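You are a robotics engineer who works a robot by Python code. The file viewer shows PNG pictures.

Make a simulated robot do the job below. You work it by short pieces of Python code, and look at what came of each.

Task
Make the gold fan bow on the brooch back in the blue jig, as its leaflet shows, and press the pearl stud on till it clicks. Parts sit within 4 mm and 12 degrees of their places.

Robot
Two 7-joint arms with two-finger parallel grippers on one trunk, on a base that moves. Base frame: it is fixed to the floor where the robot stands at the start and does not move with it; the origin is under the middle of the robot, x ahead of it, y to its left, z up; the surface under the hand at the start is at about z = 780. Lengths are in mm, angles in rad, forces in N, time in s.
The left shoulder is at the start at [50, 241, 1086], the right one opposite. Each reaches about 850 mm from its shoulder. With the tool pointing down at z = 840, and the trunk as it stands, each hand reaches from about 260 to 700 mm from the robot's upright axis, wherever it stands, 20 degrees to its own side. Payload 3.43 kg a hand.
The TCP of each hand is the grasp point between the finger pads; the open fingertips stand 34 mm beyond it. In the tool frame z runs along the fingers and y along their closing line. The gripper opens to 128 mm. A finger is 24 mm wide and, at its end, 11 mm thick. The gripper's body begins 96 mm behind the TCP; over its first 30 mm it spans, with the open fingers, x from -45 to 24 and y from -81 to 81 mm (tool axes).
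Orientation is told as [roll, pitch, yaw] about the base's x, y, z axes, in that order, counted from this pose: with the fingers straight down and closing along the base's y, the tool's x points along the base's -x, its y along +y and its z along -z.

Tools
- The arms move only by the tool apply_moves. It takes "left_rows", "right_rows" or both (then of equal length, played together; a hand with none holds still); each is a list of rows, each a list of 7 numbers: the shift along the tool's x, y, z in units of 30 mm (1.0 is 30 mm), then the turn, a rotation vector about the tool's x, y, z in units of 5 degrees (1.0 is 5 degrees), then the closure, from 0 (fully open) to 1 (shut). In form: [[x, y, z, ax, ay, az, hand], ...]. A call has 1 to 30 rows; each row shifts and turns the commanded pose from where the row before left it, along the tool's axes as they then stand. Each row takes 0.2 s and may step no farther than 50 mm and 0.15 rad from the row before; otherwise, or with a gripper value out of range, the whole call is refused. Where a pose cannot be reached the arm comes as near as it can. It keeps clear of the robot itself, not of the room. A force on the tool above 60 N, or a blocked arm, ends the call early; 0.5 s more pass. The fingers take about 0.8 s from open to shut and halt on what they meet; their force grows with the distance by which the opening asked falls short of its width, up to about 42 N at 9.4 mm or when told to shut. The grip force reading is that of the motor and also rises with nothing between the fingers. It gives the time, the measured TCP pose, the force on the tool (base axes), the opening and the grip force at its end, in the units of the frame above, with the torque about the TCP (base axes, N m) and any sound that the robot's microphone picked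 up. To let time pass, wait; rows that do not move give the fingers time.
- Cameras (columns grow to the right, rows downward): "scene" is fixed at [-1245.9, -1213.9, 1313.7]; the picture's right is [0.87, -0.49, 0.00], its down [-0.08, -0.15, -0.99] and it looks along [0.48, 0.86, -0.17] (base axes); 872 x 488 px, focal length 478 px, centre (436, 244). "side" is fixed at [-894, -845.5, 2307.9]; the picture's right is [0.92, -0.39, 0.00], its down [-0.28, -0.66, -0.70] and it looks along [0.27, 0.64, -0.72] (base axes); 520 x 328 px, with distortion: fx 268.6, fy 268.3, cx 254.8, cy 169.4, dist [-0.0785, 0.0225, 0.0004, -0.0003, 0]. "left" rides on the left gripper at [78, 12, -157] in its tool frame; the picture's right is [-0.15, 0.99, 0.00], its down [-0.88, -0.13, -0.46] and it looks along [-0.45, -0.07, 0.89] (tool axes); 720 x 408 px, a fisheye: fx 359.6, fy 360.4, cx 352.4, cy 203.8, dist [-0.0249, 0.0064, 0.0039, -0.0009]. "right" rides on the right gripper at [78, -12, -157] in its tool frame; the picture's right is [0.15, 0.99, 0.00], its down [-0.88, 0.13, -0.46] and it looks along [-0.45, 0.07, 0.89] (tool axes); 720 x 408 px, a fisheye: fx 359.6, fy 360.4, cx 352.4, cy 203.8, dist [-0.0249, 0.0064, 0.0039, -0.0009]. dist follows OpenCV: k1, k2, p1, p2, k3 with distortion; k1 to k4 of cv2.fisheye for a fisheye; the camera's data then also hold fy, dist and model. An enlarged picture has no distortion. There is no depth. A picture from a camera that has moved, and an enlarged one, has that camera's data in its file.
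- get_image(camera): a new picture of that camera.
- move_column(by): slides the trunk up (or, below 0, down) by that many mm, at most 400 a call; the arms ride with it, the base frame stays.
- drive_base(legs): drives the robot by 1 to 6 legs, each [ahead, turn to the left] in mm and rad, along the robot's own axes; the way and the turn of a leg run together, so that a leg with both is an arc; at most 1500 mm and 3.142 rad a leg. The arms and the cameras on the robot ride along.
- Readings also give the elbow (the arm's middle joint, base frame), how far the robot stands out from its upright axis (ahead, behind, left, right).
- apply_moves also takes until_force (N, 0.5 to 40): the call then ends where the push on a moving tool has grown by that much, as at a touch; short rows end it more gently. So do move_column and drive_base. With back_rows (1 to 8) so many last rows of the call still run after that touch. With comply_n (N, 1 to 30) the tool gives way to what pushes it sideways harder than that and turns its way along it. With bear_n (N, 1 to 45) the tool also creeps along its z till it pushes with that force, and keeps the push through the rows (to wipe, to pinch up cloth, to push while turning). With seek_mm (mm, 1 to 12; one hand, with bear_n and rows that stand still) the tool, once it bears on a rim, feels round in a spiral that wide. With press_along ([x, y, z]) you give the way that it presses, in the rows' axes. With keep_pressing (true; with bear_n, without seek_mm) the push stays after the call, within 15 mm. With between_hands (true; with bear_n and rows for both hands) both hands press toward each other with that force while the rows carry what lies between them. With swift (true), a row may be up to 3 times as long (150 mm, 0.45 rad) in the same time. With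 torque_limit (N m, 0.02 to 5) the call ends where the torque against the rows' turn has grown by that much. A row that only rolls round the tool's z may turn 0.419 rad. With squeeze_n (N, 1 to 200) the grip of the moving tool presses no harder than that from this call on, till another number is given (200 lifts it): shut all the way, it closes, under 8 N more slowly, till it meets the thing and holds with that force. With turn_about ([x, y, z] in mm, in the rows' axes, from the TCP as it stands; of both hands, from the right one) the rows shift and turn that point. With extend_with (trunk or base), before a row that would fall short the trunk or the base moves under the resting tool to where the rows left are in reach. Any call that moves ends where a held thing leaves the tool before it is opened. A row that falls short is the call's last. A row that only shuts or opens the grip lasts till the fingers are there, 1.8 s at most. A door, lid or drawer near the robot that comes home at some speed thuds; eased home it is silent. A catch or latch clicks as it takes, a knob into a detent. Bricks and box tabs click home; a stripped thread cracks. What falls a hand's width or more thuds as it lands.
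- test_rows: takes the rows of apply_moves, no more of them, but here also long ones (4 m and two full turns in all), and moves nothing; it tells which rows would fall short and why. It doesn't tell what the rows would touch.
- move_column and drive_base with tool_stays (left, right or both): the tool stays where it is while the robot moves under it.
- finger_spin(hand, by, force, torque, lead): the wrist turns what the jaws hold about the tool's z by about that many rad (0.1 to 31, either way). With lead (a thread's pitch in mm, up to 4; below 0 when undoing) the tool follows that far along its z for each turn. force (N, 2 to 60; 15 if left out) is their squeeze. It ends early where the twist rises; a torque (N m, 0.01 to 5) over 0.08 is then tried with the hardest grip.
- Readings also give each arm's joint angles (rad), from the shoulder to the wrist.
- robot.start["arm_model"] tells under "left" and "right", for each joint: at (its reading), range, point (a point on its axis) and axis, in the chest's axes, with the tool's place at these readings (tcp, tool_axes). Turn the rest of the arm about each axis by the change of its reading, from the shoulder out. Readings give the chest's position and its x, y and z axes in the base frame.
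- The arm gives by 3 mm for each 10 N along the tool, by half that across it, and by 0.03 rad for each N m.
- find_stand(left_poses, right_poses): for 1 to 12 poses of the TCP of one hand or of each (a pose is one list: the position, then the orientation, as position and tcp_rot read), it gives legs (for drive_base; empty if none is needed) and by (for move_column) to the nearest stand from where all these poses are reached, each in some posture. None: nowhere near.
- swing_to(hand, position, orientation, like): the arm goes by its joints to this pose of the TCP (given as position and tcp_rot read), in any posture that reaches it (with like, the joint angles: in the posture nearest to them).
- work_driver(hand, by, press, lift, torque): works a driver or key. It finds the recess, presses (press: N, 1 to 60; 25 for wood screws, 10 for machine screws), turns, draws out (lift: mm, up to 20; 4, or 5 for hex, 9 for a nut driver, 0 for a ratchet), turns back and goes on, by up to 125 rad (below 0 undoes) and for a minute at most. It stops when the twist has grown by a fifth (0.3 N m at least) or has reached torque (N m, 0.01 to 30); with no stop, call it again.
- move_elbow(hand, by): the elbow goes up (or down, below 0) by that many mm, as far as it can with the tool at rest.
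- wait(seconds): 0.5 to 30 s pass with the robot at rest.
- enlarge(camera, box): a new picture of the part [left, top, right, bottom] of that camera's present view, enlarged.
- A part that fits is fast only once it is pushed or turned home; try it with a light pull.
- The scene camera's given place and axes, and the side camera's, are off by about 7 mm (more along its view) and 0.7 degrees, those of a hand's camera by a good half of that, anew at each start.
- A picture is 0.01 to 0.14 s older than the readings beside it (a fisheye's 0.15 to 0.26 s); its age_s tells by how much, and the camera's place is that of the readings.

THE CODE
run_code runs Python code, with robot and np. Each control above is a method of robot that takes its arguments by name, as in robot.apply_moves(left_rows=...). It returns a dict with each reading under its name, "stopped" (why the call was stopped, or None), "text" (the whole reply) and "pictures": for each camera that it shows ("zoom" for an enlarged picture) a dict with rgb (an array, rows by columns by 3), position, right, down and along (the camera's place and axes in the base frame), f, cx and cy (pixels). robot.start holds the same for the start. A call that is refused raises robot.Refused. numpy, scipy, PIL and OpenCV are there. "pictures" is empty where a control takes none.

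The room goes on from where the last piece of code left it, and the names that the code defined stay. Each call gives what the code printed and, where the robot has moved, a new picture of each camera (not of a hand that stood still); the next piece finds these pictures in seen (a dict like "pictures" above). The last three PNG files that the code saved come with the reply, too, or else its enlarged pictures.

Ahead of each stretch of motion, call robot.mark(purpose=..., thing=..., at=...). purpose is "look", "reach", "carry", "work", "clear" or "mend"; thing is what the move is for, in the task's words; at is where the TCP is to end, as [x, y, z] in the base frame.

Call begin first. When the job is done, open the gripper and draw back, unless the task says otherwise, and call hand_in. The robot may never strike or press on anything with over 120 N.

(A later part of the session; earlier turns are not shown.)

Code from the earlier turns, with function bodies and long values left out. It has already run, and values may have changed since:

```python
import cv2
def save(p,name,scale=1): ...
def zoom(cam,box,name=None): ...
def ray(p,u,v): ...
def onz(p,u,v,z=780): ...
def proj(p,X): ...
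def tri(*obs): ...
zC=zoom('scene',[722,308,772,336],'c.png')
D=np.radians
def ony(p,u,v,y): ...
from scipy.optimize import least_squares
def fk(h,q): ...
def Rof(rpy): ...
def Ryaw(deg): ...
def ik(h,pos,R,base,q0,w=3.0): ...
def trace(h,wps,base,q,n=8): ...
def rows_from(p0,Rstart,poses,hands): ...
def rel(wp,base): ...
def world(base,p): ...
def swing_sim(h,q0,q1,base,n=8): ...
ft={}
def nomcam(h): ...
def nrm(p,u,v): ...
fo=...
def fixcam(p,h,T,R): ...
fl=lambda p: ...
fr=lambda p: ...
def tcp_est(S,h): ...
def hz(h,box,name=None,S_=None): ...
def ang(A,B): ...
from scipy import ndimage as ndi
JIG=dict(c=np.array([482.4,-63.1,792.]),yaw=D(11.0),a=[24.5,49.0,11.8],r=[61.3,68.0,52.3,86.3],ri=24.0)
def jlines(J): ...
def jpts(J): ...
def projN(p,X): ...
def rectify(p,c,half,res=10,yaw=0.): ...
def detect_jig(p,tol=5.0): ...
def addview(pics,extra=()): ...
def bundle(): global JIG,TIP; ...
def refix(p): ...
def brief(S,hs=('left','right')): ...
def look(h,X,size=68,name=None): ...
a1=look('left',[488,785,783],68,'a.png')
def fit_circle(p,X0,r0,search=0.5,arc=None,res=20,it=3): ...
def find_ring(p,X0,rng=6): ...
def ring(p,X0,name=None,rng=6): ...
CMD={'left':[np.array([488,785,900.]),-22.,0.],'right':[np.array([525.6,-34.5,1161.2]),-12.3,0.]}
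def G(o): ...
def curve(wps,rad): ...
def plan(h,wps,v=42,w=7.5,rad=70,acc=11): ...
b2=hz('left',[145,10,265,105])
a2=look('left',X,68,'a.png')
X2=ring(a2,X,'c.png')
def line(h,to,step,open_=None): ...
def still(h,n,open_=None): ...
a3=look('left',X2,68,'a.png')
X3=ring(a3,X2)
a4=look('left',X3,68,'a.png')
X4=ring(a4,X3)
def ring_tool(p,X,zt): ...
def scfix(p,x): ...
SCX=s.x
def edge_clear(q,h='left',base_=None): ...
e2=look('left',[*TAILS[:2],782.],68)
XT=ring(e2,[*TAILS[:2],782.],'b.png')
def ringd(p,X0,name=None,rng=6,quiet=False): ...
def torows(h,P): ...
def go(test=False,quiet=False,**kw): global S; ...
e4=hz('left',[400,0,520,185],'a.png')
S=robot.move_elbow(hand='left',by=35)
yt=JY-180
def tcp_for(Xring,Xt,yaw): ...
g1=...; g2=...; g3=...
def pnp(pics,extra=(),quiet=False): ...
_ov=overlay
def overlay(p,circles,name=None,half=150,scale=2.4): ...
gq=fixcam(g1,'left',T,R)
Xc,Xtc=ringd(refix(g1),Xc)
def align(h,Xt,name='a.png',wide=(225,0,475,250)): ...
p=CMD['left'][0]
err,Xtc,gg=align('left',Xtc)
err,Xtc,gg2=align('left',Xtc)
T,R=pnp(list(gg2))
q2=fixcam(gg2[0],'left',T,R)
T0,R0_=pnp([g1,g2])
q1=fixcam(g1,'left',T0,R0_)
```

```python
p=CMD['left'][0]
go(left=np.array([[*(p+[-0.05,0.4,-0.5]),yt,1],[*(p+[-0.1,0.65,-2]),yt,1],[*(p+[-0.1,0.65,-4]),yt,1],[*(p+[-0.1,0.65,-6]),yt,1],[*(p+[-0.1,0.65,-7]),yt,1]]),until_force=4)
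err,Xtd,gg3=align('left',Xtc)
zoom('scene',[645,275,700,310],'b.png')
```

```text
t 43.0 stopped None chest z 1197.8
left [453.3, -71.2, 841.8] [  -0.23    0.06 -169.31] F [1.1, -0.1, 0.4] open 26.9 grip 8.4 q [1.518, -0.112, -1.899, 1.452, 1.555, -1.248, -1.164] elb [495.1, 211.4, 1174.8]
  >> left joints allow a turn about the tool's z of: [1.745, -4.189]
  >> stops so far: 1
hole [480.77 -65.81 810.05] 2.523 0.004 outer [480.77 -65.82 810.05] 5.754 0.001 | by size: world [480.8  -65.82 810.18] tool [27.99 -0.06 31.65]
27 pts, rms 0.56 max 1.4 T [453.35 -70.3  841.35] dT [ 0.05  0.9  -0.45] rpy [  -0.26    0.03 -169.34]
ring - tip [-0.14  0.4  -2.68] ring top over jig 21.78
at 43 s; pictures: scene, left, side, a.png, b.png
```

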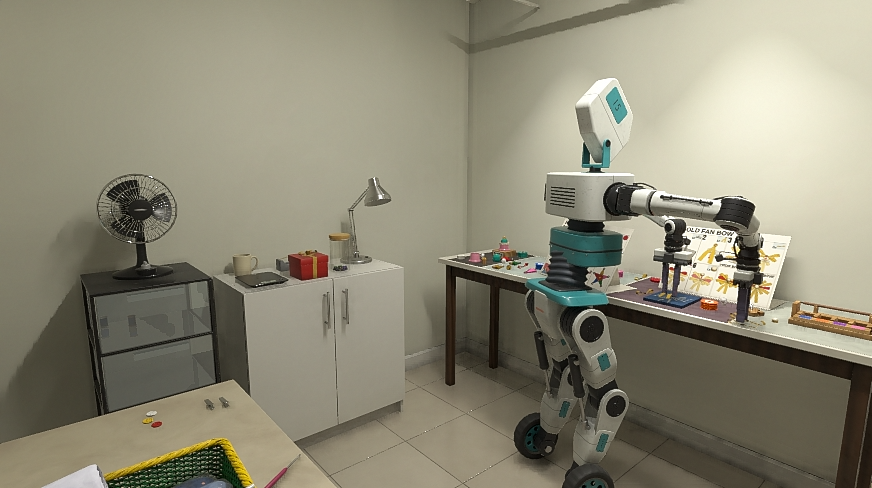

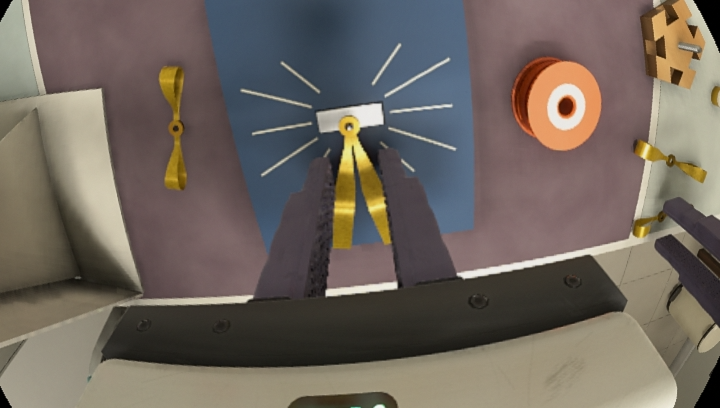

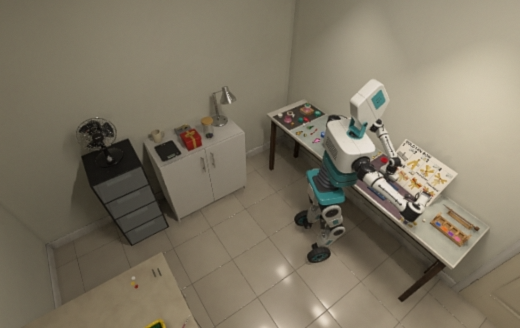

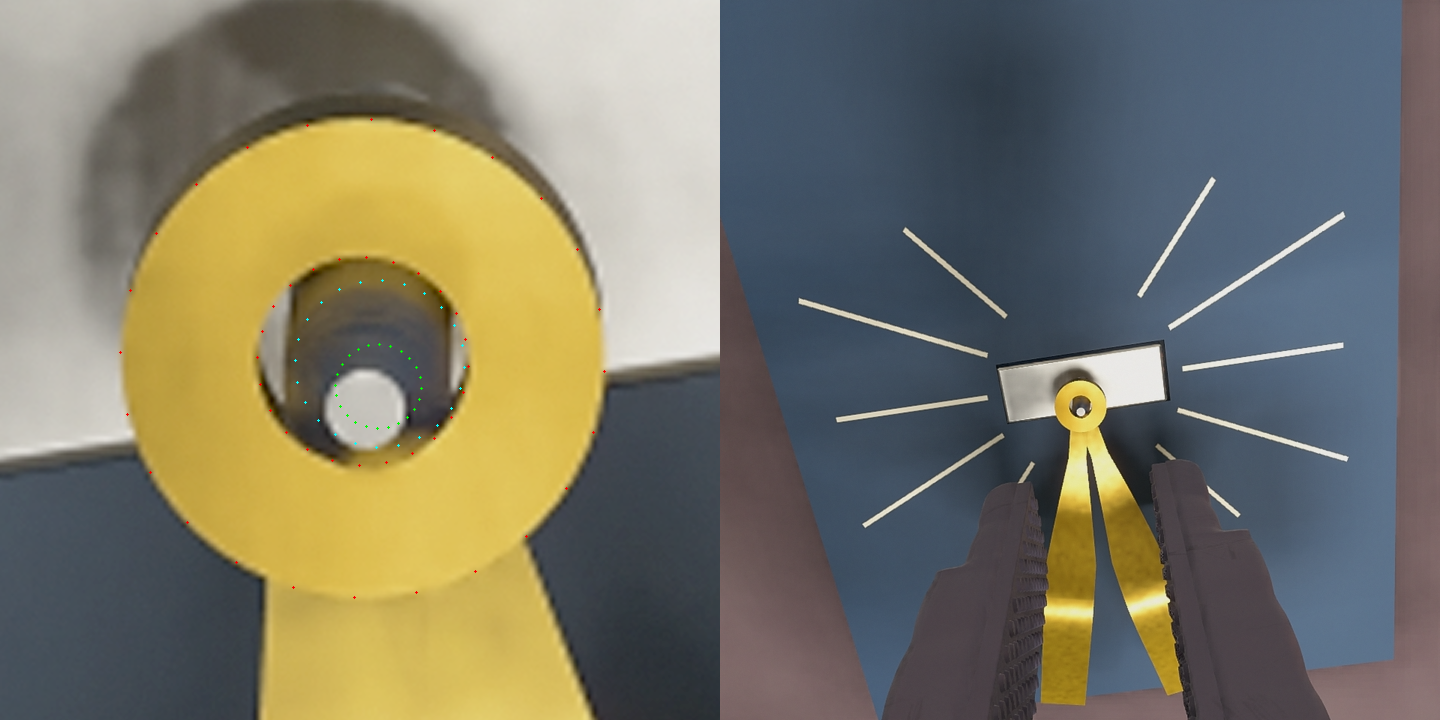

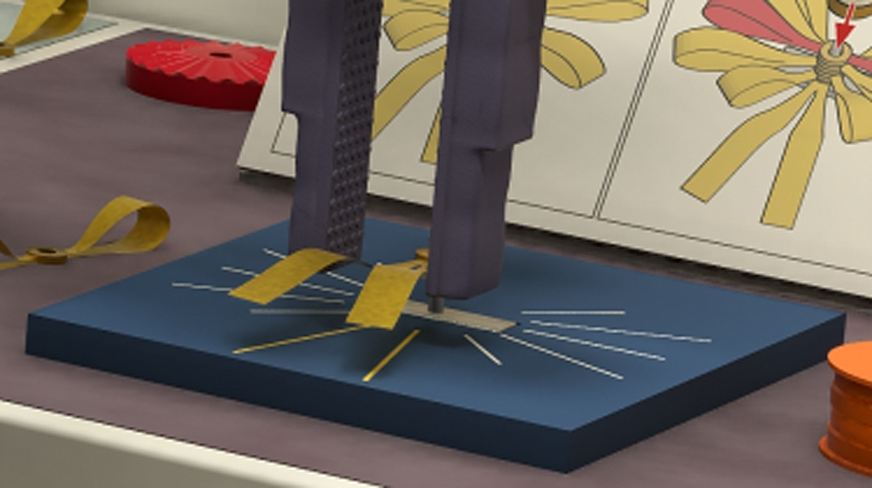

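```python
p=CMD['left'][0]
zs_=[-2,-5,-8,-11,-13.5,-15.3,-16.5,-17.5,-18.5,-19.5,-20.5,-21.5]
go(left=np.array([[*(p+[0.45,-0.25,z_]),yt,1] for z_ in zs_]),until_force=2.5)
err,Xtd,gg4=align('left',Xtc);print(CMD['left'],edge_clear(S['left_joint angles']))
zoom('scene',[645,275,700,310],'b.png')
```

```text
t 45.0 stopped stopped in row 7 (left hand): the force on the tool changed by as much as was asked; the commanded pose now lies on the row's line, as far along as the tool got chest z 1197.8
left [453.5, -70.7, 828.0] [  -0.23    0.06 -169.31] F [-0.7, 0.1, 1.3] open 26.9 grip 7.6 q [1.491, -0.119, -1.916, 1.431, 1.534, -1.23, -1.169] elb [494.7, 208.8, 1164.6]
  >> left joints allow a turn about the tool's z of: [1.745, -4.189]
  >> stops so far: 1
  >> stopped in row 7 (left hand): the force on the tool changed by as much as was asked; the commanded pose now lies on the row's line, as far along as the tool got
hole [480.94 -65.32 796.25] 2.512 0.004 outer [480.95 -65.32 796.25] 5.737 0.002 | by size: world [480.83 -65.32 795.82] tool [27.83 -0.09 32.21]
22 pts, rms 0.64 max 1.7 T [453.74 -70.31 825.56] dT [ 0.24  0.39 -2.44] rpy [  -0.29    0.04 -169.36]
ring - tip [  0.08   0.4  -19.03] ring top over jig 5.43
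[array([454.44, -70.52, 828.03]), np.float64(-169.25819082300694), np.float64(1.0)] 86
at 45 s; pictures: scene, left, side, a.png, b.png
```

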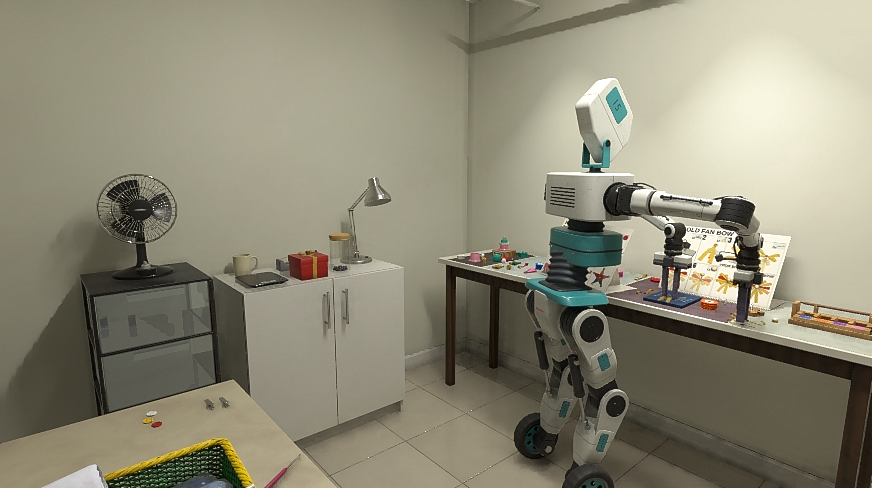

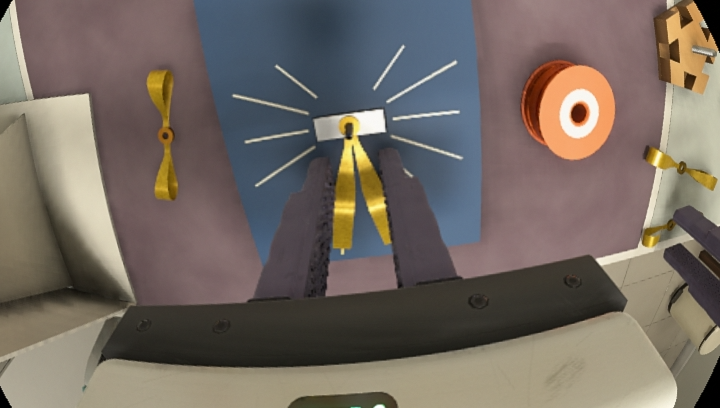

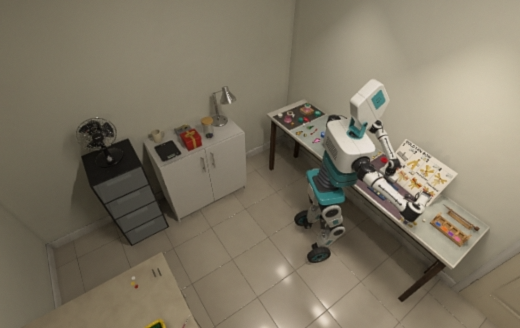

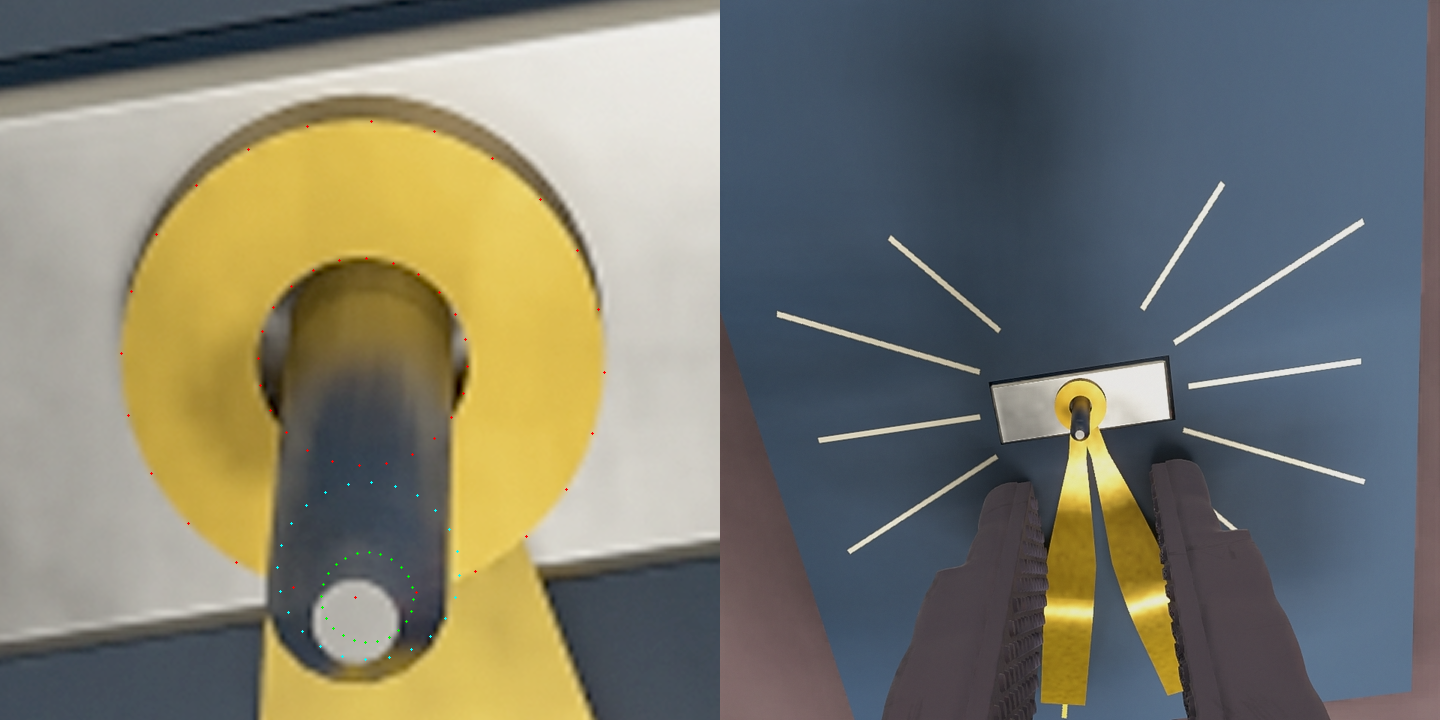

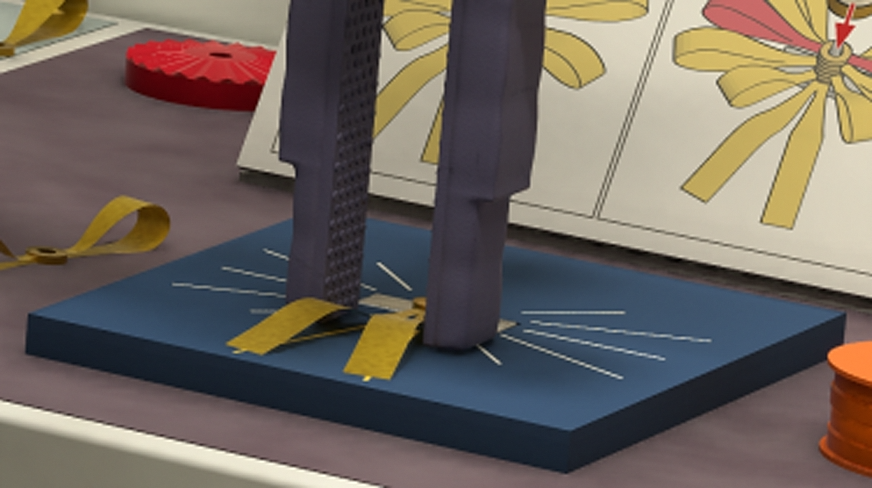

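```python
for h in fo: fo[h]=[(k,uv,(X[0],np.sign(X[1])*64.95,34)) for k,uv,X in fo[h]]
ft['a2']=a2;fo['left']+=[('a2',(133,263),(12,-15.45,34)),('a2',(540,203),(12,15.45,34))]
addview(list(gg3));bundle()
RR=5.75
def ringd(p,X0,name=None,rng=6,quiet=False):
    X=find_ring(p,X0,rng);X,r,e=fit_circle(p,X,2.53,0.7);X2,r2,e2=fit_circle(p,X,5.75*r/2.505,0.3)
    Xd=p['position']+(X2-p['position'])*RR/r2;Xt=p['R'].T@(Xd-p['T'])
    if not quiet: print('hole',X,round(r,3),round(e,3),'outer',X2,round(r2,3),round(e2,3),'| by size: world',Xd,'tool',Xt)
    if name: overlay(p,[(X,r,(255,0,0)),(X2,r2,(0,255,0))],name)
    return Xd,Xt
def fit_circle(p,X0,r0,search=0.5,arc=None,res=100,it=3):
    X0=np.array(X0,float);f=cv2.GaussianBlur(p['rgb'].astype(np.float32),(0,0),1.0);r=r0
    gx=cv2.Sobel(f,cv2.CV_32F,1,0);gy=cv2.Sobel(f,cv2.CV_32F,0,1);gm=np.sqrt((gx**2+gy**2).sum(2))
    th=np.linspace(0,2*np.pi,180,endpoint=False)
    if arc is not None: th=th[arc(th)]
    dirs=np.c_[np.cos(th),np.sin(th),0*th];gs=ndi.spline_filter(gm)
    for _ in range(it):
        rr=r+np.arange(-search*res,search*res+1)/res
        uv=projN(p,X0+dirs[:,None]*rr[None,:,None])
        g=ndi.map_coordinates(gs,[uv[...,1],uv[...,0]],order=3,prefilter=False)
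        k=g.argmax(1);w=g.max(1);w=np.minimum(w/np.percentile(w,50),1)*((k>0)&(k<len(rr)-1))
        pts=X0[:2]+dirs[:,:2]*rr[k][:,None]
        s=least_squares(lambda x:w*(np.linalg.norm(pts-x[:2],axis=1)-x[2]),np.r_[X0[:2],r],loss='cauchy',f_scale=0.04)
        X0[:2]=s.x[:2];r=s.x[2];search=max(0.2,search*0.6)
    return X0,r,float(np.median(abs(s.fun[w>0.3])))
RR=5.82
for q,X in ((a1,X2),(a2,X2),(a3,X3),(a4,X4),(e2,XT)): ringd(refix(q),[*X[:2],782])
for g_ in (gg2,gg3,gg4):
    q=[refix(x) for x in g_];T,R=pnp(q);_,Xt=ringd(q[0],q[0]['T']+q[0]['R']@Xtc,quiet=True);print(Xt,'ring-tip',T+R@Xt-TIP,'over jig',(T+R@Xt-JIG['c'])[2])
q=scfix(g3,SCX);A=onz(q,569,472,779.5);o,dd=ray(q,569,430);print('jig thickness',(o+dd*np.linalg.norm((A-o)[:2])/np.linalg.norm(dd[:2]))[2]-779.5)
```

```text
27 obs
rms 0.48 max 1.8 {'c': array([481.32, -65.66, 790.45]), 'yaw': np.float64(0.18683308549617908), 'a': array([24.44, 48.96, 11.95]), 'r': array([62.32, 69.29, 53.2 , 87.37]), 'ri': np.float64(24.003367697113383)} tip [481.34 -65.6  814.88] sd [0.41 0.41 0.68] fw 0.9868049145777146
left [ 0.89 -2.32 -3.09] [ 0.19 -0.14  0.05]
right [-4.35  1.85  7.46] [ 0.46 -0.09  0.48]
right [-0.67  0.11 -0.12] [0.15 0.56 0.47]
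right [ 0.61 -0.94  0.01] [-1.05 -0.53 -0.14]
left [ 0.28 -0.05  0.01] [-0.03  0.14  0.35]
left [0.25 0.15 0.47] [0.2  0.07 0.22]
left [-0.52  0.6  -0.35] [ 0.06  0.2  -0.17]
hole [487.17 780.78 782.  ] 2.551 0.008 outer [487.16 780.79 782.  ] 5.839 0.01 | by size: world [486.94 780.93 782.9 ] tool [ -0.13  -4.29 116.79]
hole [486.91 780.7  782.  ] 2.541 0.005 outer [486.9 780.7 782. ] 5.818 0.004 | by size: world [486.93 780.69 781.93] tool [-0.57 -0.46 39.17]
hole [486.48 780.97 782.  ] 2.544 0.005 outer [486.47 780.98 782.  ] 5.827 0.009 | by size: world [486.39 781.02 782.23] tool [-0.93  0.08 30.97]
hole [486.5  781.01 782.  ] 2.542 0.005 outer [486.49 781.   782.  ] 5.82 0.008 | by size: world [486.49 781.   782.01] tool [-1.16  0.04 31.19]
hole [641.89 292.87 782.  ] 2.542 0.007 outer [641.89 292.87 782.  ] 5.818 0.009 | by size: world [641.88 292.86 781.93] tool [33.52  0.69 64.84]
28 pts, rms 0.56 max 1.7 T [453.24 -71.63 847.28] dT [-1.06  0.17 -0.92] rpy [   0.16   -0.24 -169.31]
[28.46 -0.04 31.4 ] ring-tip [-0.26 -0.81  0.88] over jig 25.311512181397575
26 pts, rms 0.52 max 1.5 T [452.75 -70.63 841.44] dT [-0.55  0.57 -0.36] rpy [  -0.27    0.06 -169.34]
[28.44 -0.04 31.47] ring-tip [-0.65  0.42 -4.88] over jig 19.5441344244241
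22 pts, rms 0.64 max 1.7 T [453.14 -70.65 825.68] dT [-0.36  0.05 -2.32] rpy [  -0.27    0.06 -169.35]
[28.33 -0.05 31.81] ring-tip [ -0.37   0.4  -20.98] over jig 3.4474344557131644
jig thickness 11.550622720222464
at 45 s; pictures: none, as the robot has not moved
```

```python
def sideview(p,c,axis_deg,off,half=66,res=10):
    a=np.array([np.cos(D(axis_deg)),np.sin(D(axis_deg)),0]);n=np.array([-a[1],a[0],0]);n*=np.sign(n@(p['position']-c))
    xs=np.arange(-half*res,half*res+1)/res;zs=np.arange(24*res,-6*res,-1)/res
    X=np.array([c[0],c[1],c[2]-2.7])+n*off+xs[None,:,None]*a+zs[:,None,None]*np.array([0,0,1.])
    uv=projN(p,X).astype(np.float32);im=cv2.remap(p['rgb'],uv[...,0],uv[...,1],cv2.INTER_CUBIC).copy()
    for x in range(-60,61,10): im[::4,int((x+half)*res)]=(0,0,255)
    for z_ in range(0,21,5): im[int((24-z_)*res),::4]=(0,0,255)
    return im
q=scfix(zC,SCX)
def near(q,uv,X):
    o,dd=ray(q,*uv);return o+dd*((np.array(X)-o)@dd)
s1=sideview(q,near(q,(363,278),(418,-364,782)),-74.6,5.5);s2=sideview(q,near(q,(434,215),(474,-349,782)),-96.5,5.5)
qb=refix(b2);RED=onz(qb,406,391,782.2);s3=sideview(qb,RED,25.1,5.5)
qb=refix(e4);LA=onz(qb,313,418,782.2);s4=sideview(qb,LA,14.8,5.5);print(RED,LA)
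save(np.vstack([s1,s2,s3,s4]),'a.png')
c3=look('right',[418,-364,782],68);SB,SBt=ringd(c3,[418,-364,782])
c4=hz('right',[275,90,430,245]);c5=hz('right',[410,90,530,210])
def topview(p,c,yaw,half=66,z=None,w=20):
    c=np.array([c[0],c[1],c[2] if z is None else z]);im,_=rectify(p,c,half,10,yaw=D(yaw+90));im=im[int((half-w)*10):int((half+w)*10)+1].copy()
    for x in range(-60,61,10): im[::4,int((x+half)*10)]=(0,0,255)
    for y in (-5.5,0,5.5): im[int((w+y)*10),::4]=(0,0,255)
    return im
save(np.vstack([topview(c4,SB,-74.6,z=782),topview(c4,SB,-74.6,z=790)]),'b.png')
```

```text
[366.39 716.12 782.2 ] [686.88 238.96 782.2 ]
hole [ 417.62 -368.55  782.  ] 2.173 0.061 outer [ 417.54 -368.36  782.  ] 5.121 0.04 | by size: world [ 421.46 -378.17  755.4 ] tool [-13.79  -0.3   71.9 ]
at 45 s; pictures: a.png, b.png
```

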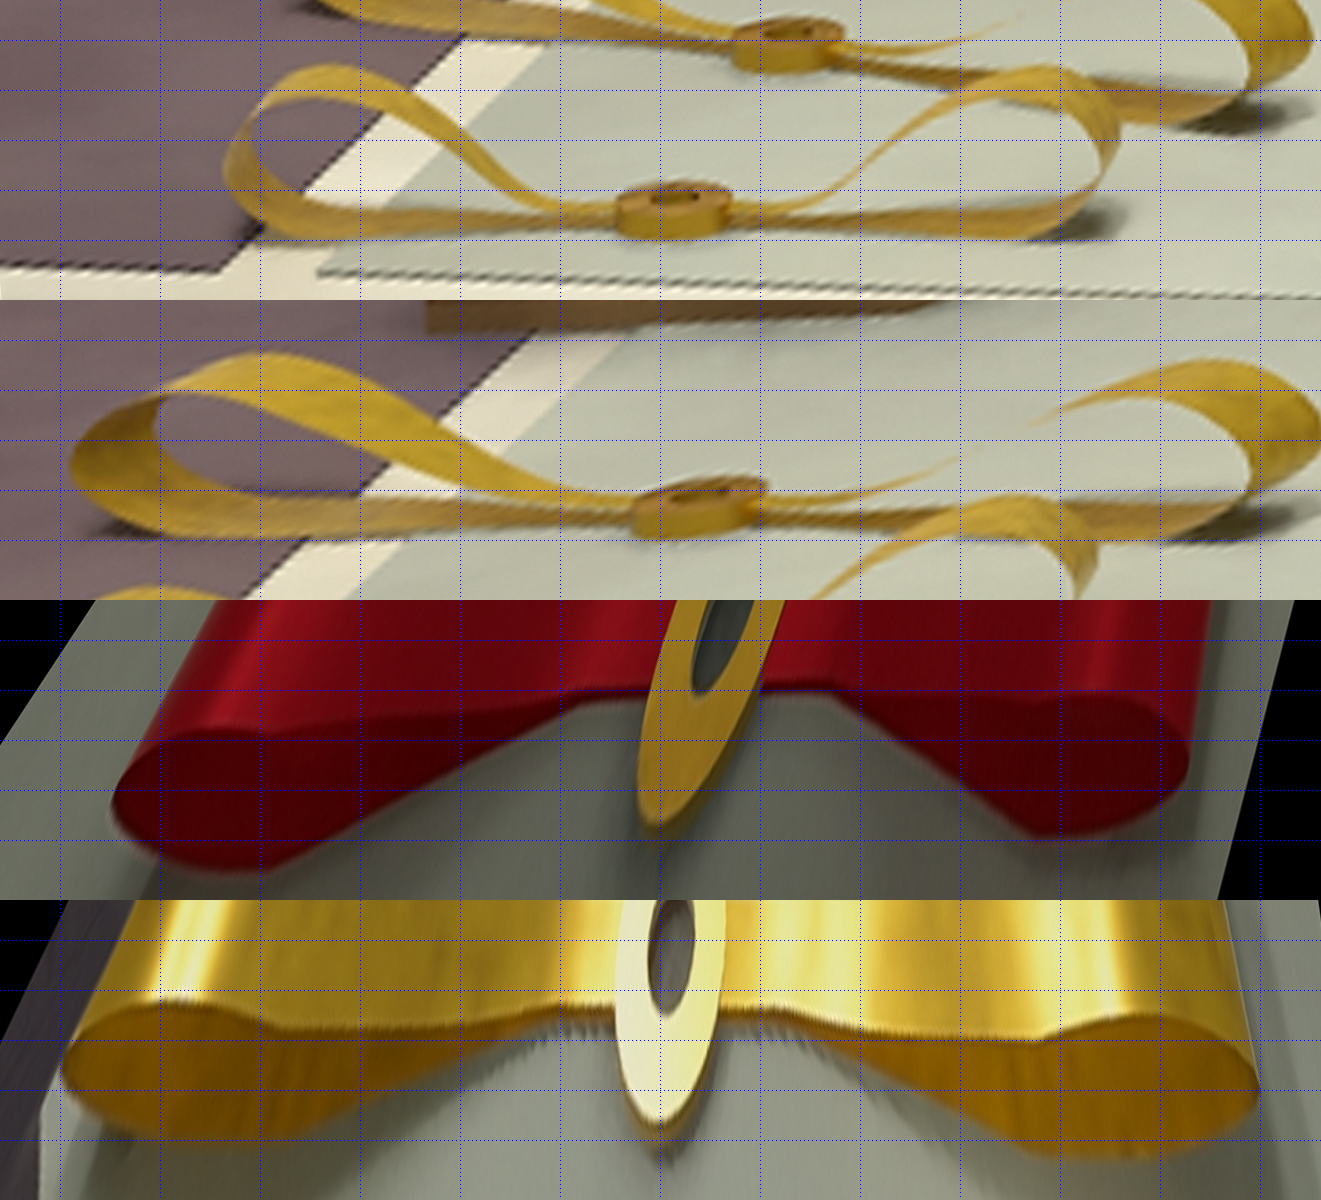

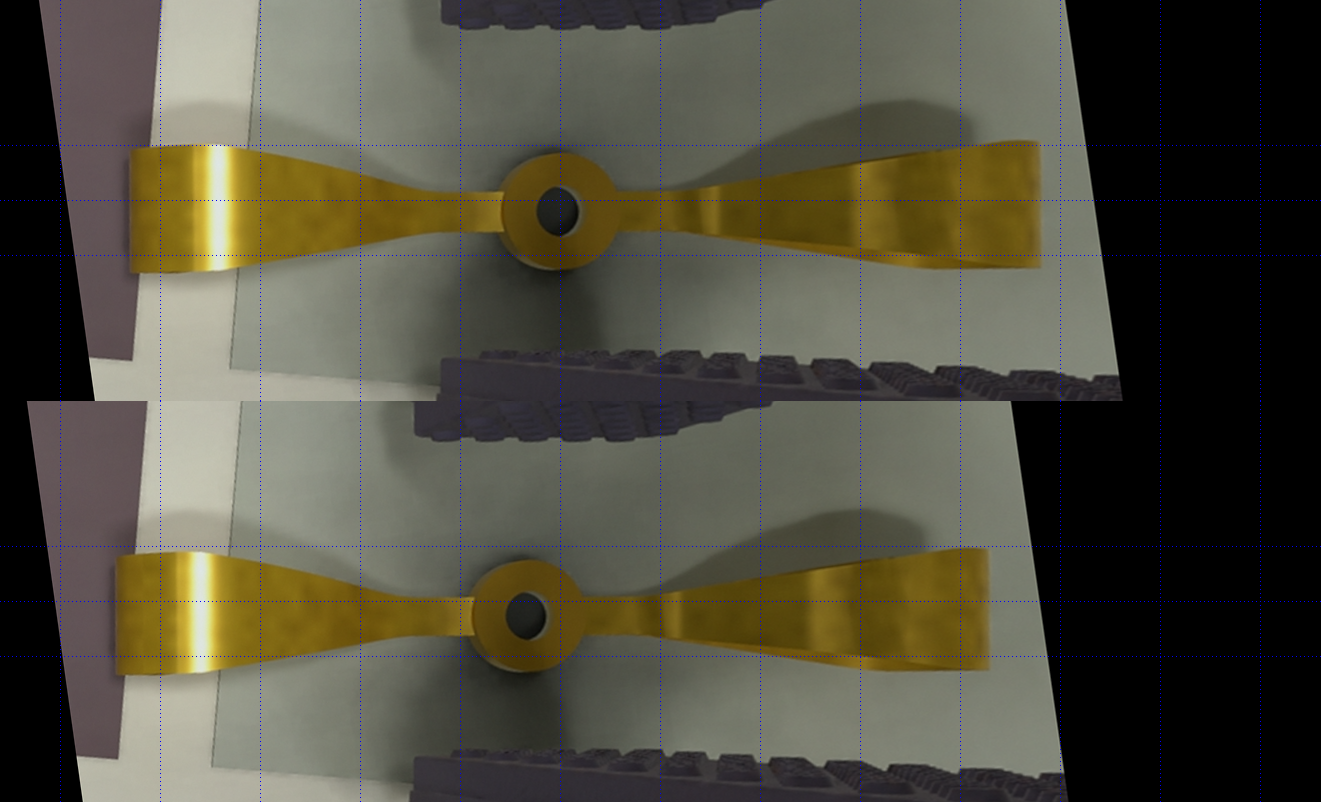

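```python
def find_ring(p,X0,rng=6):
    im,back=rectify(p,X0,rng+8,10);f=cv2.GaussianBlur(im.astype(np.float32),(0,0),1.2)
    gx=cv2.Sobel(f,cv2.CV_32F,1,0);gy=cv2.Sobel(f,cv2.CV_32F,0,1)
    a=(gx*gx).sum(2);b=(gx*gy).sum(2);c=(gy*gy).sum(2);nn=a+c+400
    yy,xx=np.mgrid[-70:71,-70:71];rr=np.hypot(xx,yy)+1e-6;ux,uy=xx/rr,yy/rr
    k=np.exp(-(rr-25.4)**2/2)/25+np.exp(-(rr-58.2)**2/3)/58
    F=lambda i,kk:cv2.filter2D((i/nn).astype(np.float32),-1,kk.astype(np.float32))
    sc=(F(a-c,k*(ux*ux-uy*uy))+F(2*b,k*2*ux*uy))[80:-80,80:-80]
    r_,c_=np.unravel_index(sc.argmax(),sc.shape);return back(c_+80,r_+80)
SB,SBt=ringd(c3,[418,-364,782])
robot.mark(purpose='clear',thing='gold ribbon tails',at=[454,-70,866])
go(left=still('left',1,34))
err,Xtd,gg5=align('left',np.array([28.4,0,33]))
zoom('scene',[645,275,700,310],'b.png')
```

```text
hole [ 417.62 -368.55  782.  ] 2.174 0.063 outer [ 417.54 -368.34  782.  ] 5.132 0.033 | by size: world [ 421.38 -377.97  755.89] tool [-13.57  -0.32  71.41]
t 45.5 stopped None chest z 1197.8
left [453.5, -70.6, 828.0] [  -0.23    0.06 -169.31] F [0.7, 0.3, 0.8] open 33.9 grip 0.0 q [1.491, -0.119, -1.916, 1.431, 1.534, -1.23, -1.169] elb [494.7, 208.8, 1164.6]
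  >> left joints allow a turn about the tool's z of: [1.745, -4.189]
  >> stops so far: 1
hole [481.01 -65.15 795.03] 2.566 0.008 outer [481.02 -65.15 795.03] 5.858 0.009 | by size: world [481.35 -65.16 796.28] tool [28.34 -0.06 31.75]
22 pts, rms 0.61 max 1.6 T [453.13 -70.64 825.69] dT [-0.37 -0.04 -2.31] rpy [  -0.28    0.07 -169.36]
ring - tip [ -0.36   0.41 -20.91] ring top over jig 3.52
at 46 s; pictures: scene, left, side, a.png, b.png
```

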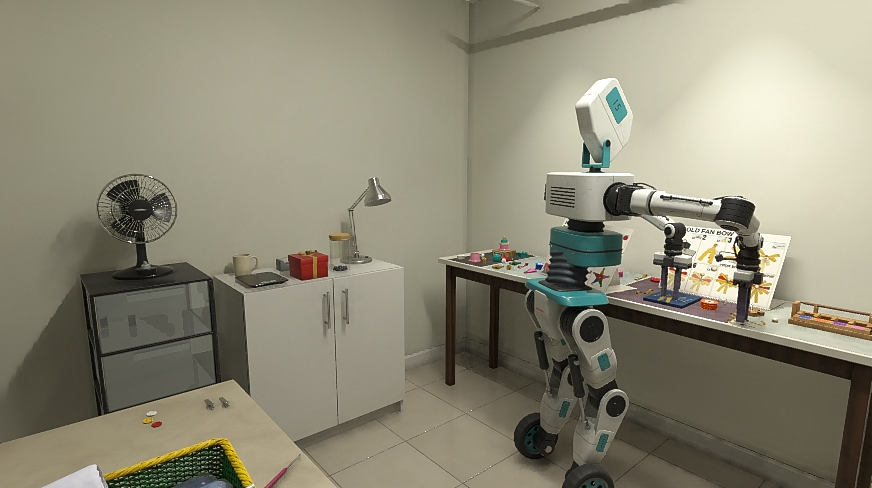

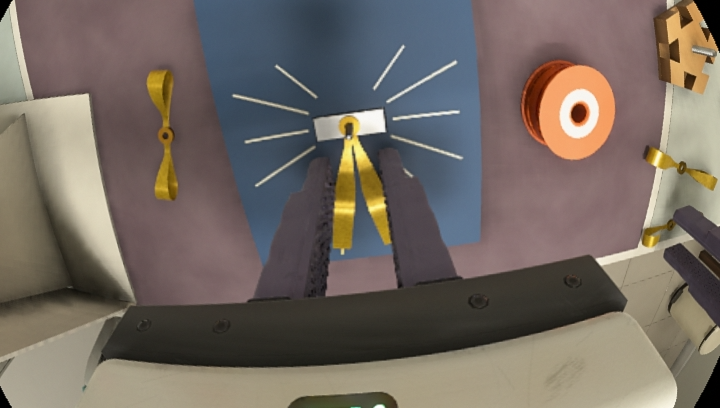

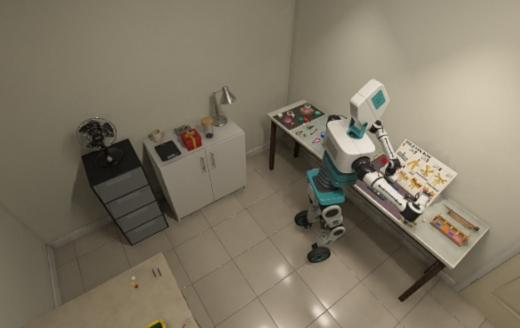

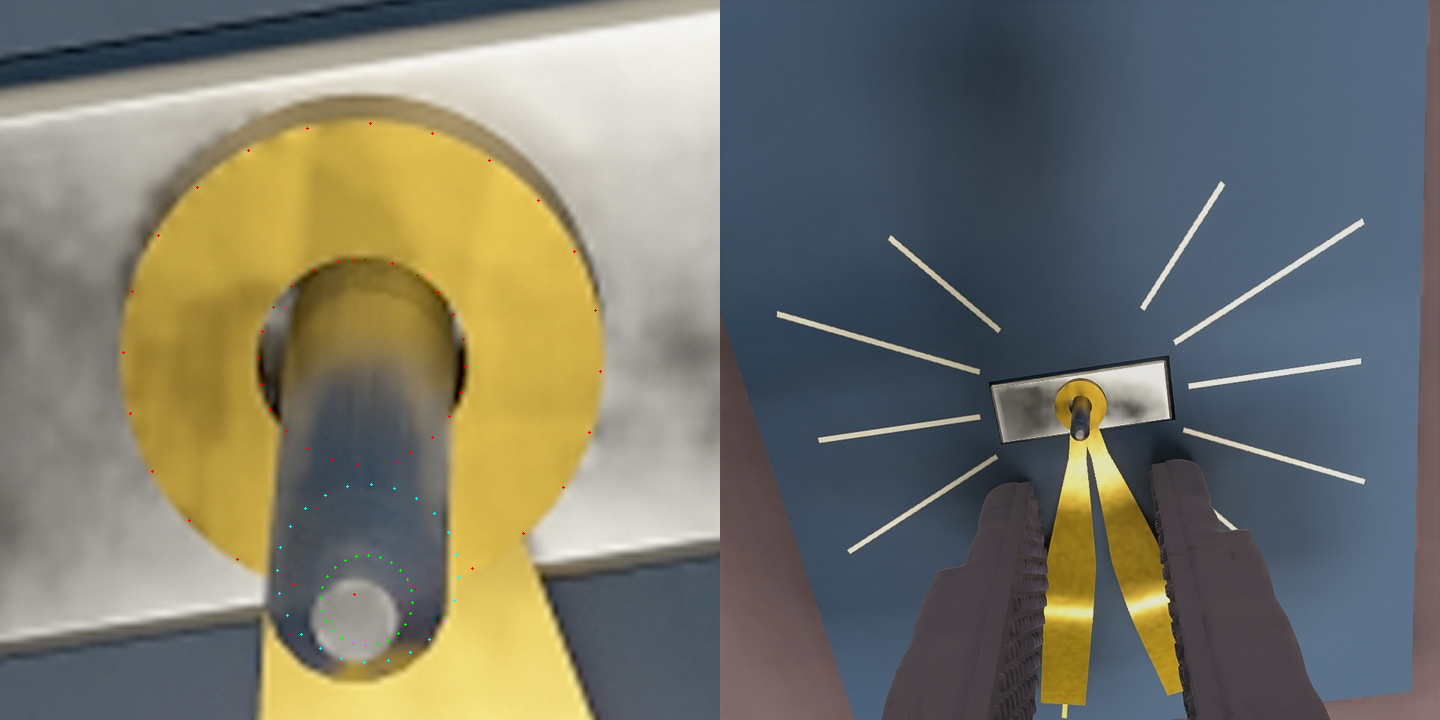

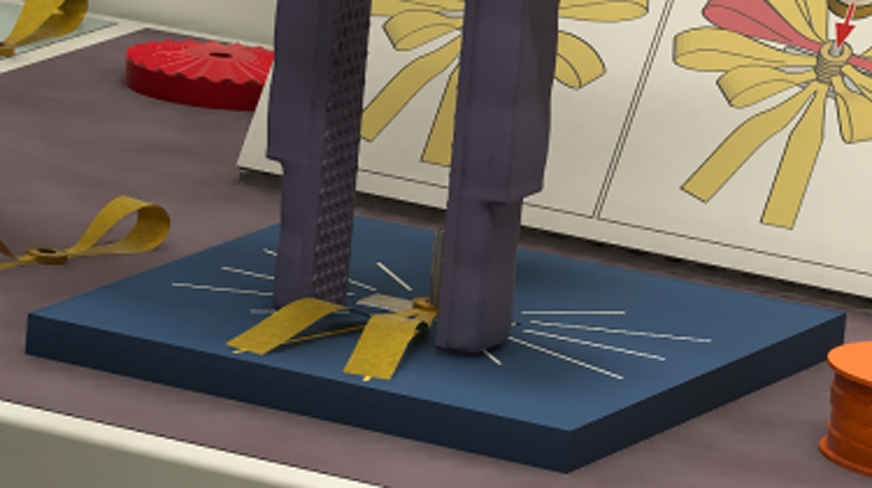

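```python
def ringd(p,X0,name=None,rng=6,quiet=False,th=2.75):
    # fits the eyelet's visible edges: outer and inner rim of the top face, and the lower rims where they show
    X=find_ring(p,X0,rng)
    f=cv2.GaussianBlur(p['rgb'].astype(np.float32),(0,0),1.0);f=np.sqrt(f)*16
    gx=cv2.Sobel(f,cv2.CV_32F,1,0);gy=cv2.Sobel(f,cv2.CV_32F,0,1);gm=np.sqrt(np.sqrt((gx**2+gy**2).sum(2)));gs=ndi.spline_filter(gm)
    v=(p['position']-X)[:2];a0=np.arctan2(v[1],v[0])
    def arc(r,z,c,w,n): t=c+np.linspace(-w,w,n);return np.c_[r*np.cos(t),r*np.sin(t),z+0*t]
    M=np.vstack([arc(RR,0,0,np.pi,120),arc(2.54,0,0,np.pi,52),arc(RR,-th,a0,1.2,40),arc(2.54,-th,a0+np.pi,1.1,18)])
    def pos(x): return p['position']+(X+[x[0],x[1],0]-p['position'])*(1+x[2]/50)
    def sc(x): uv=projN(p,M+pos(x));return -ndi.map_coordinates(gs,[uv[:,1],uv[:,0]],order=3,prefilter=False).mean()
    from scipy.optimize import minimize
    g=np.arange(-1.6,1.61,0.1);best=min(((sc((a,b,0)),a,b) for a in g for b in g))
    s=minimize(sc,[best[1],best[2],0],method='Nelder-Mead',options=dict(initial_simplex=np.array([best[1],best[2],0])+np.vstack([np.zeros(3),np.diag([.06,.06,.4])]),xatol=1e-3,fatol=1e-5))
    Xp=X+[s.x[0],s.x[1],0];Xd=pos(s.x);Xt=p['R'].T@(Xd-p['T'])
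    if not quiet: print('on plane',Xp,'tool',p['R'].T@(Xp-p['T']),'| by size: world',Xd,'tool',Xt,'score %.1f'%-s.fun)
    if name: overlay(p,[(Xd,2.54,(255,0,0)),(Xd,RR,(0,255,0)),(Xd-[0,0,th],RR,(0,255,255)),(Xd-[0,0,th],2.54,(0,255,255))],name)
    ringd.plane=Xp
    return Xd,Xt
for q,X in ((a3,X3),(a4,X4),(e2,XT)): ringd(refix(q),[*X[:2],782])
ringd(refix(a3),[*X3[:2],782],'b.png',quiet=True)
SB,SBt=ringd(c3,[418,-364,782],'a.png')
```

```text
on plane [486.51 780.96 782.  ] tool [-1.06  0.06 31.2 ] | by size: world [486.21 781.13 782.83] tool [-0.72  0.1  30.37] score 13.9
on plane [486.53 780.99 782.  ] tool [-1.2   0.04 31.2 ] | by size: world [486.32 781.1  782.57] tool [-0.96  0.07 30.63] score 12.4
on plane [641.87 292.87 782.  ] tool [33.52  0.68 64.76] | by size: world [641.92 292.89 782.27] tool [33.57  0.69 64.49] score 12.1
on plane [ 417.81 -369.02  782.  ] tool [-3.99 -1.4  45.3 ] | by size: world [ 417.71 -368.78  782.64] tool [-3.74 -1.42 44.66] score 9.7
at 46 s; pictures: b.png, a.png
```

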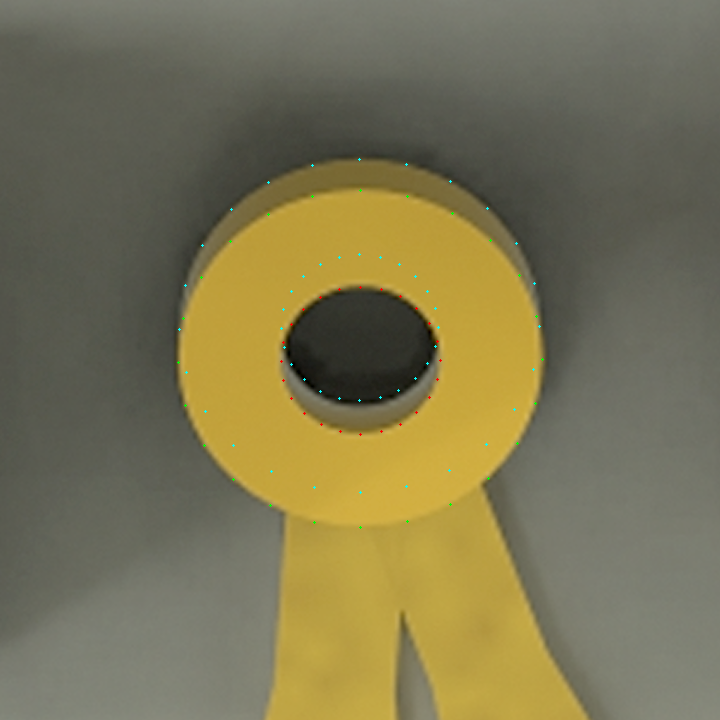

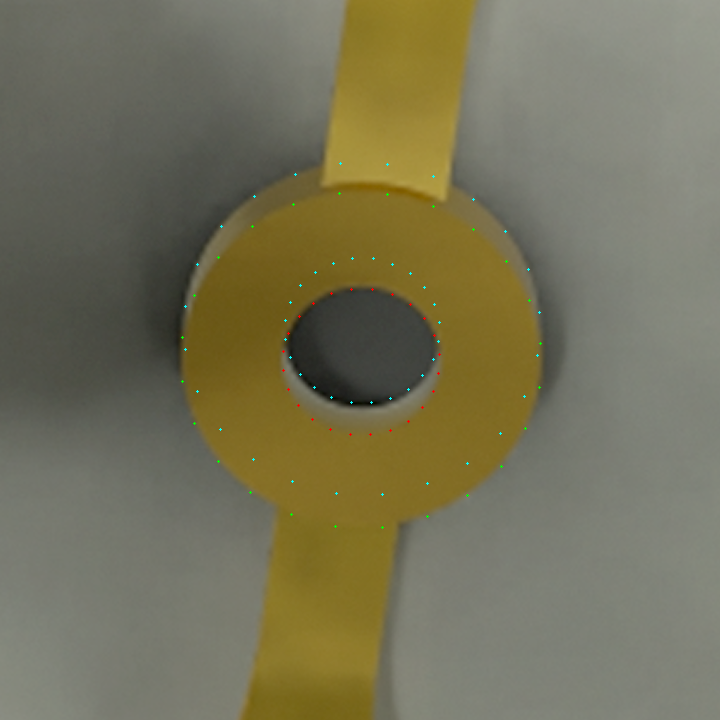

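```python
RR=5.835
_rd=ringd
def ringd(p,X0,name=None,rng=6,quiet=False): return _rd(p,X0,name,rng,quiet,2.5)
def dirv(y): return np.array([np.cos(D(y)),np.sin(D(y)),0])
yLA=-165.2;GLA=LA+56*dirv(yLA)
p=CMD['left'][0]
PL=plan('left',[[p[0],p[1],880,yt,34],[535,0,882,-168,30],[580,110,882,-166,28],[GLA[0],GLA[1],880,yLA,26],[GLA[0],GLA[1],850,yLA,26]],v=35,rad=45,acc=6)
t=go(test=True,left=PL)
if t.startswith('every row'):
    robot.mark(purpose='clear',thing='gold ribbon tails',at=[float(GLA[0]),float(GLA[1]),850])
    go(left=PL)
    Tg=CMD['right'][0]+Ryaw(-74.6)@np.array([-43.9,-1.4,10.9])
    robot.mark(purpose='reach',thing='first short gold loop',at=[float(x) for x in Tg])
    P=plan('right',[[Tg[0],Tg[1],Tg[2]+7,-74.6],[*Tg,-74.6]],v=16,acc=5,rad=15)
    go(right=P)
    go(right=still('right',1,0),squeeze_n=10)
    h1=hz('right',[290,10,440,200],'a.png');Xd,Xt=ringd(look('right',SB),SB)
    zoom('scene',[645,275,700,310],'b.png')
```

```text
18 rows: every row is in reach
t 49.4 stopped None chest z 1198.0
left [632.4, 225.0, 849.4] [   0.17    0.29 -165.07] F [-0.9, -0.3, -0.3] open 27.7 grip 0.1 q [1.585, 0.735, -1.944, 1.618, 1.56, -1.203, -1.782] elb [483.3, 465.8, 1191.9]
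  >> left joints allow a turn about the tool's z of: [1.222, -4.712]
  >> stops so far: 1
t 50.9 stopped None chest z 1198.0
right [428.9, -405.8, 817.4] [  0.     0.   -74.66] F [0.4, 0.3, -0.3] open 29.6 grip 0.1 q [1.421, 1.248, -1.843, 1.662, -1.662, 1.164, -1.613] elb [152.9, -449.3, 1173.8]
  >> right joints allow a turn about the tool's z of: [4.538, -1.396]
  >> stops so far: 1
t 52.7 stopped None chest z 1198.0
right [428.2, -407.9, 816.4] [  0.     0.06 -74.54] F [-0.5, 0.7, -0.5] open 11.3 grip 14.5 q [1.421, 1.25, -1.841, 1.662, -1.662, 1.162, -1.614] elb [152.9, -449.3, 1173.8]
  >> right joints allow a turn about the tool's z of: [4.538, -1.396]
  >> stops so far: 1
on plane [ 416.94 -368.98  782.64] tool [40.48 -0.48 33.8 ] | by size: world [ 417.04 -369.13  781.67] tool [40.31 -0.42 34.77] score 12.4
at 53 s; pictures: scene, right, left, side, a.png, b.png
```

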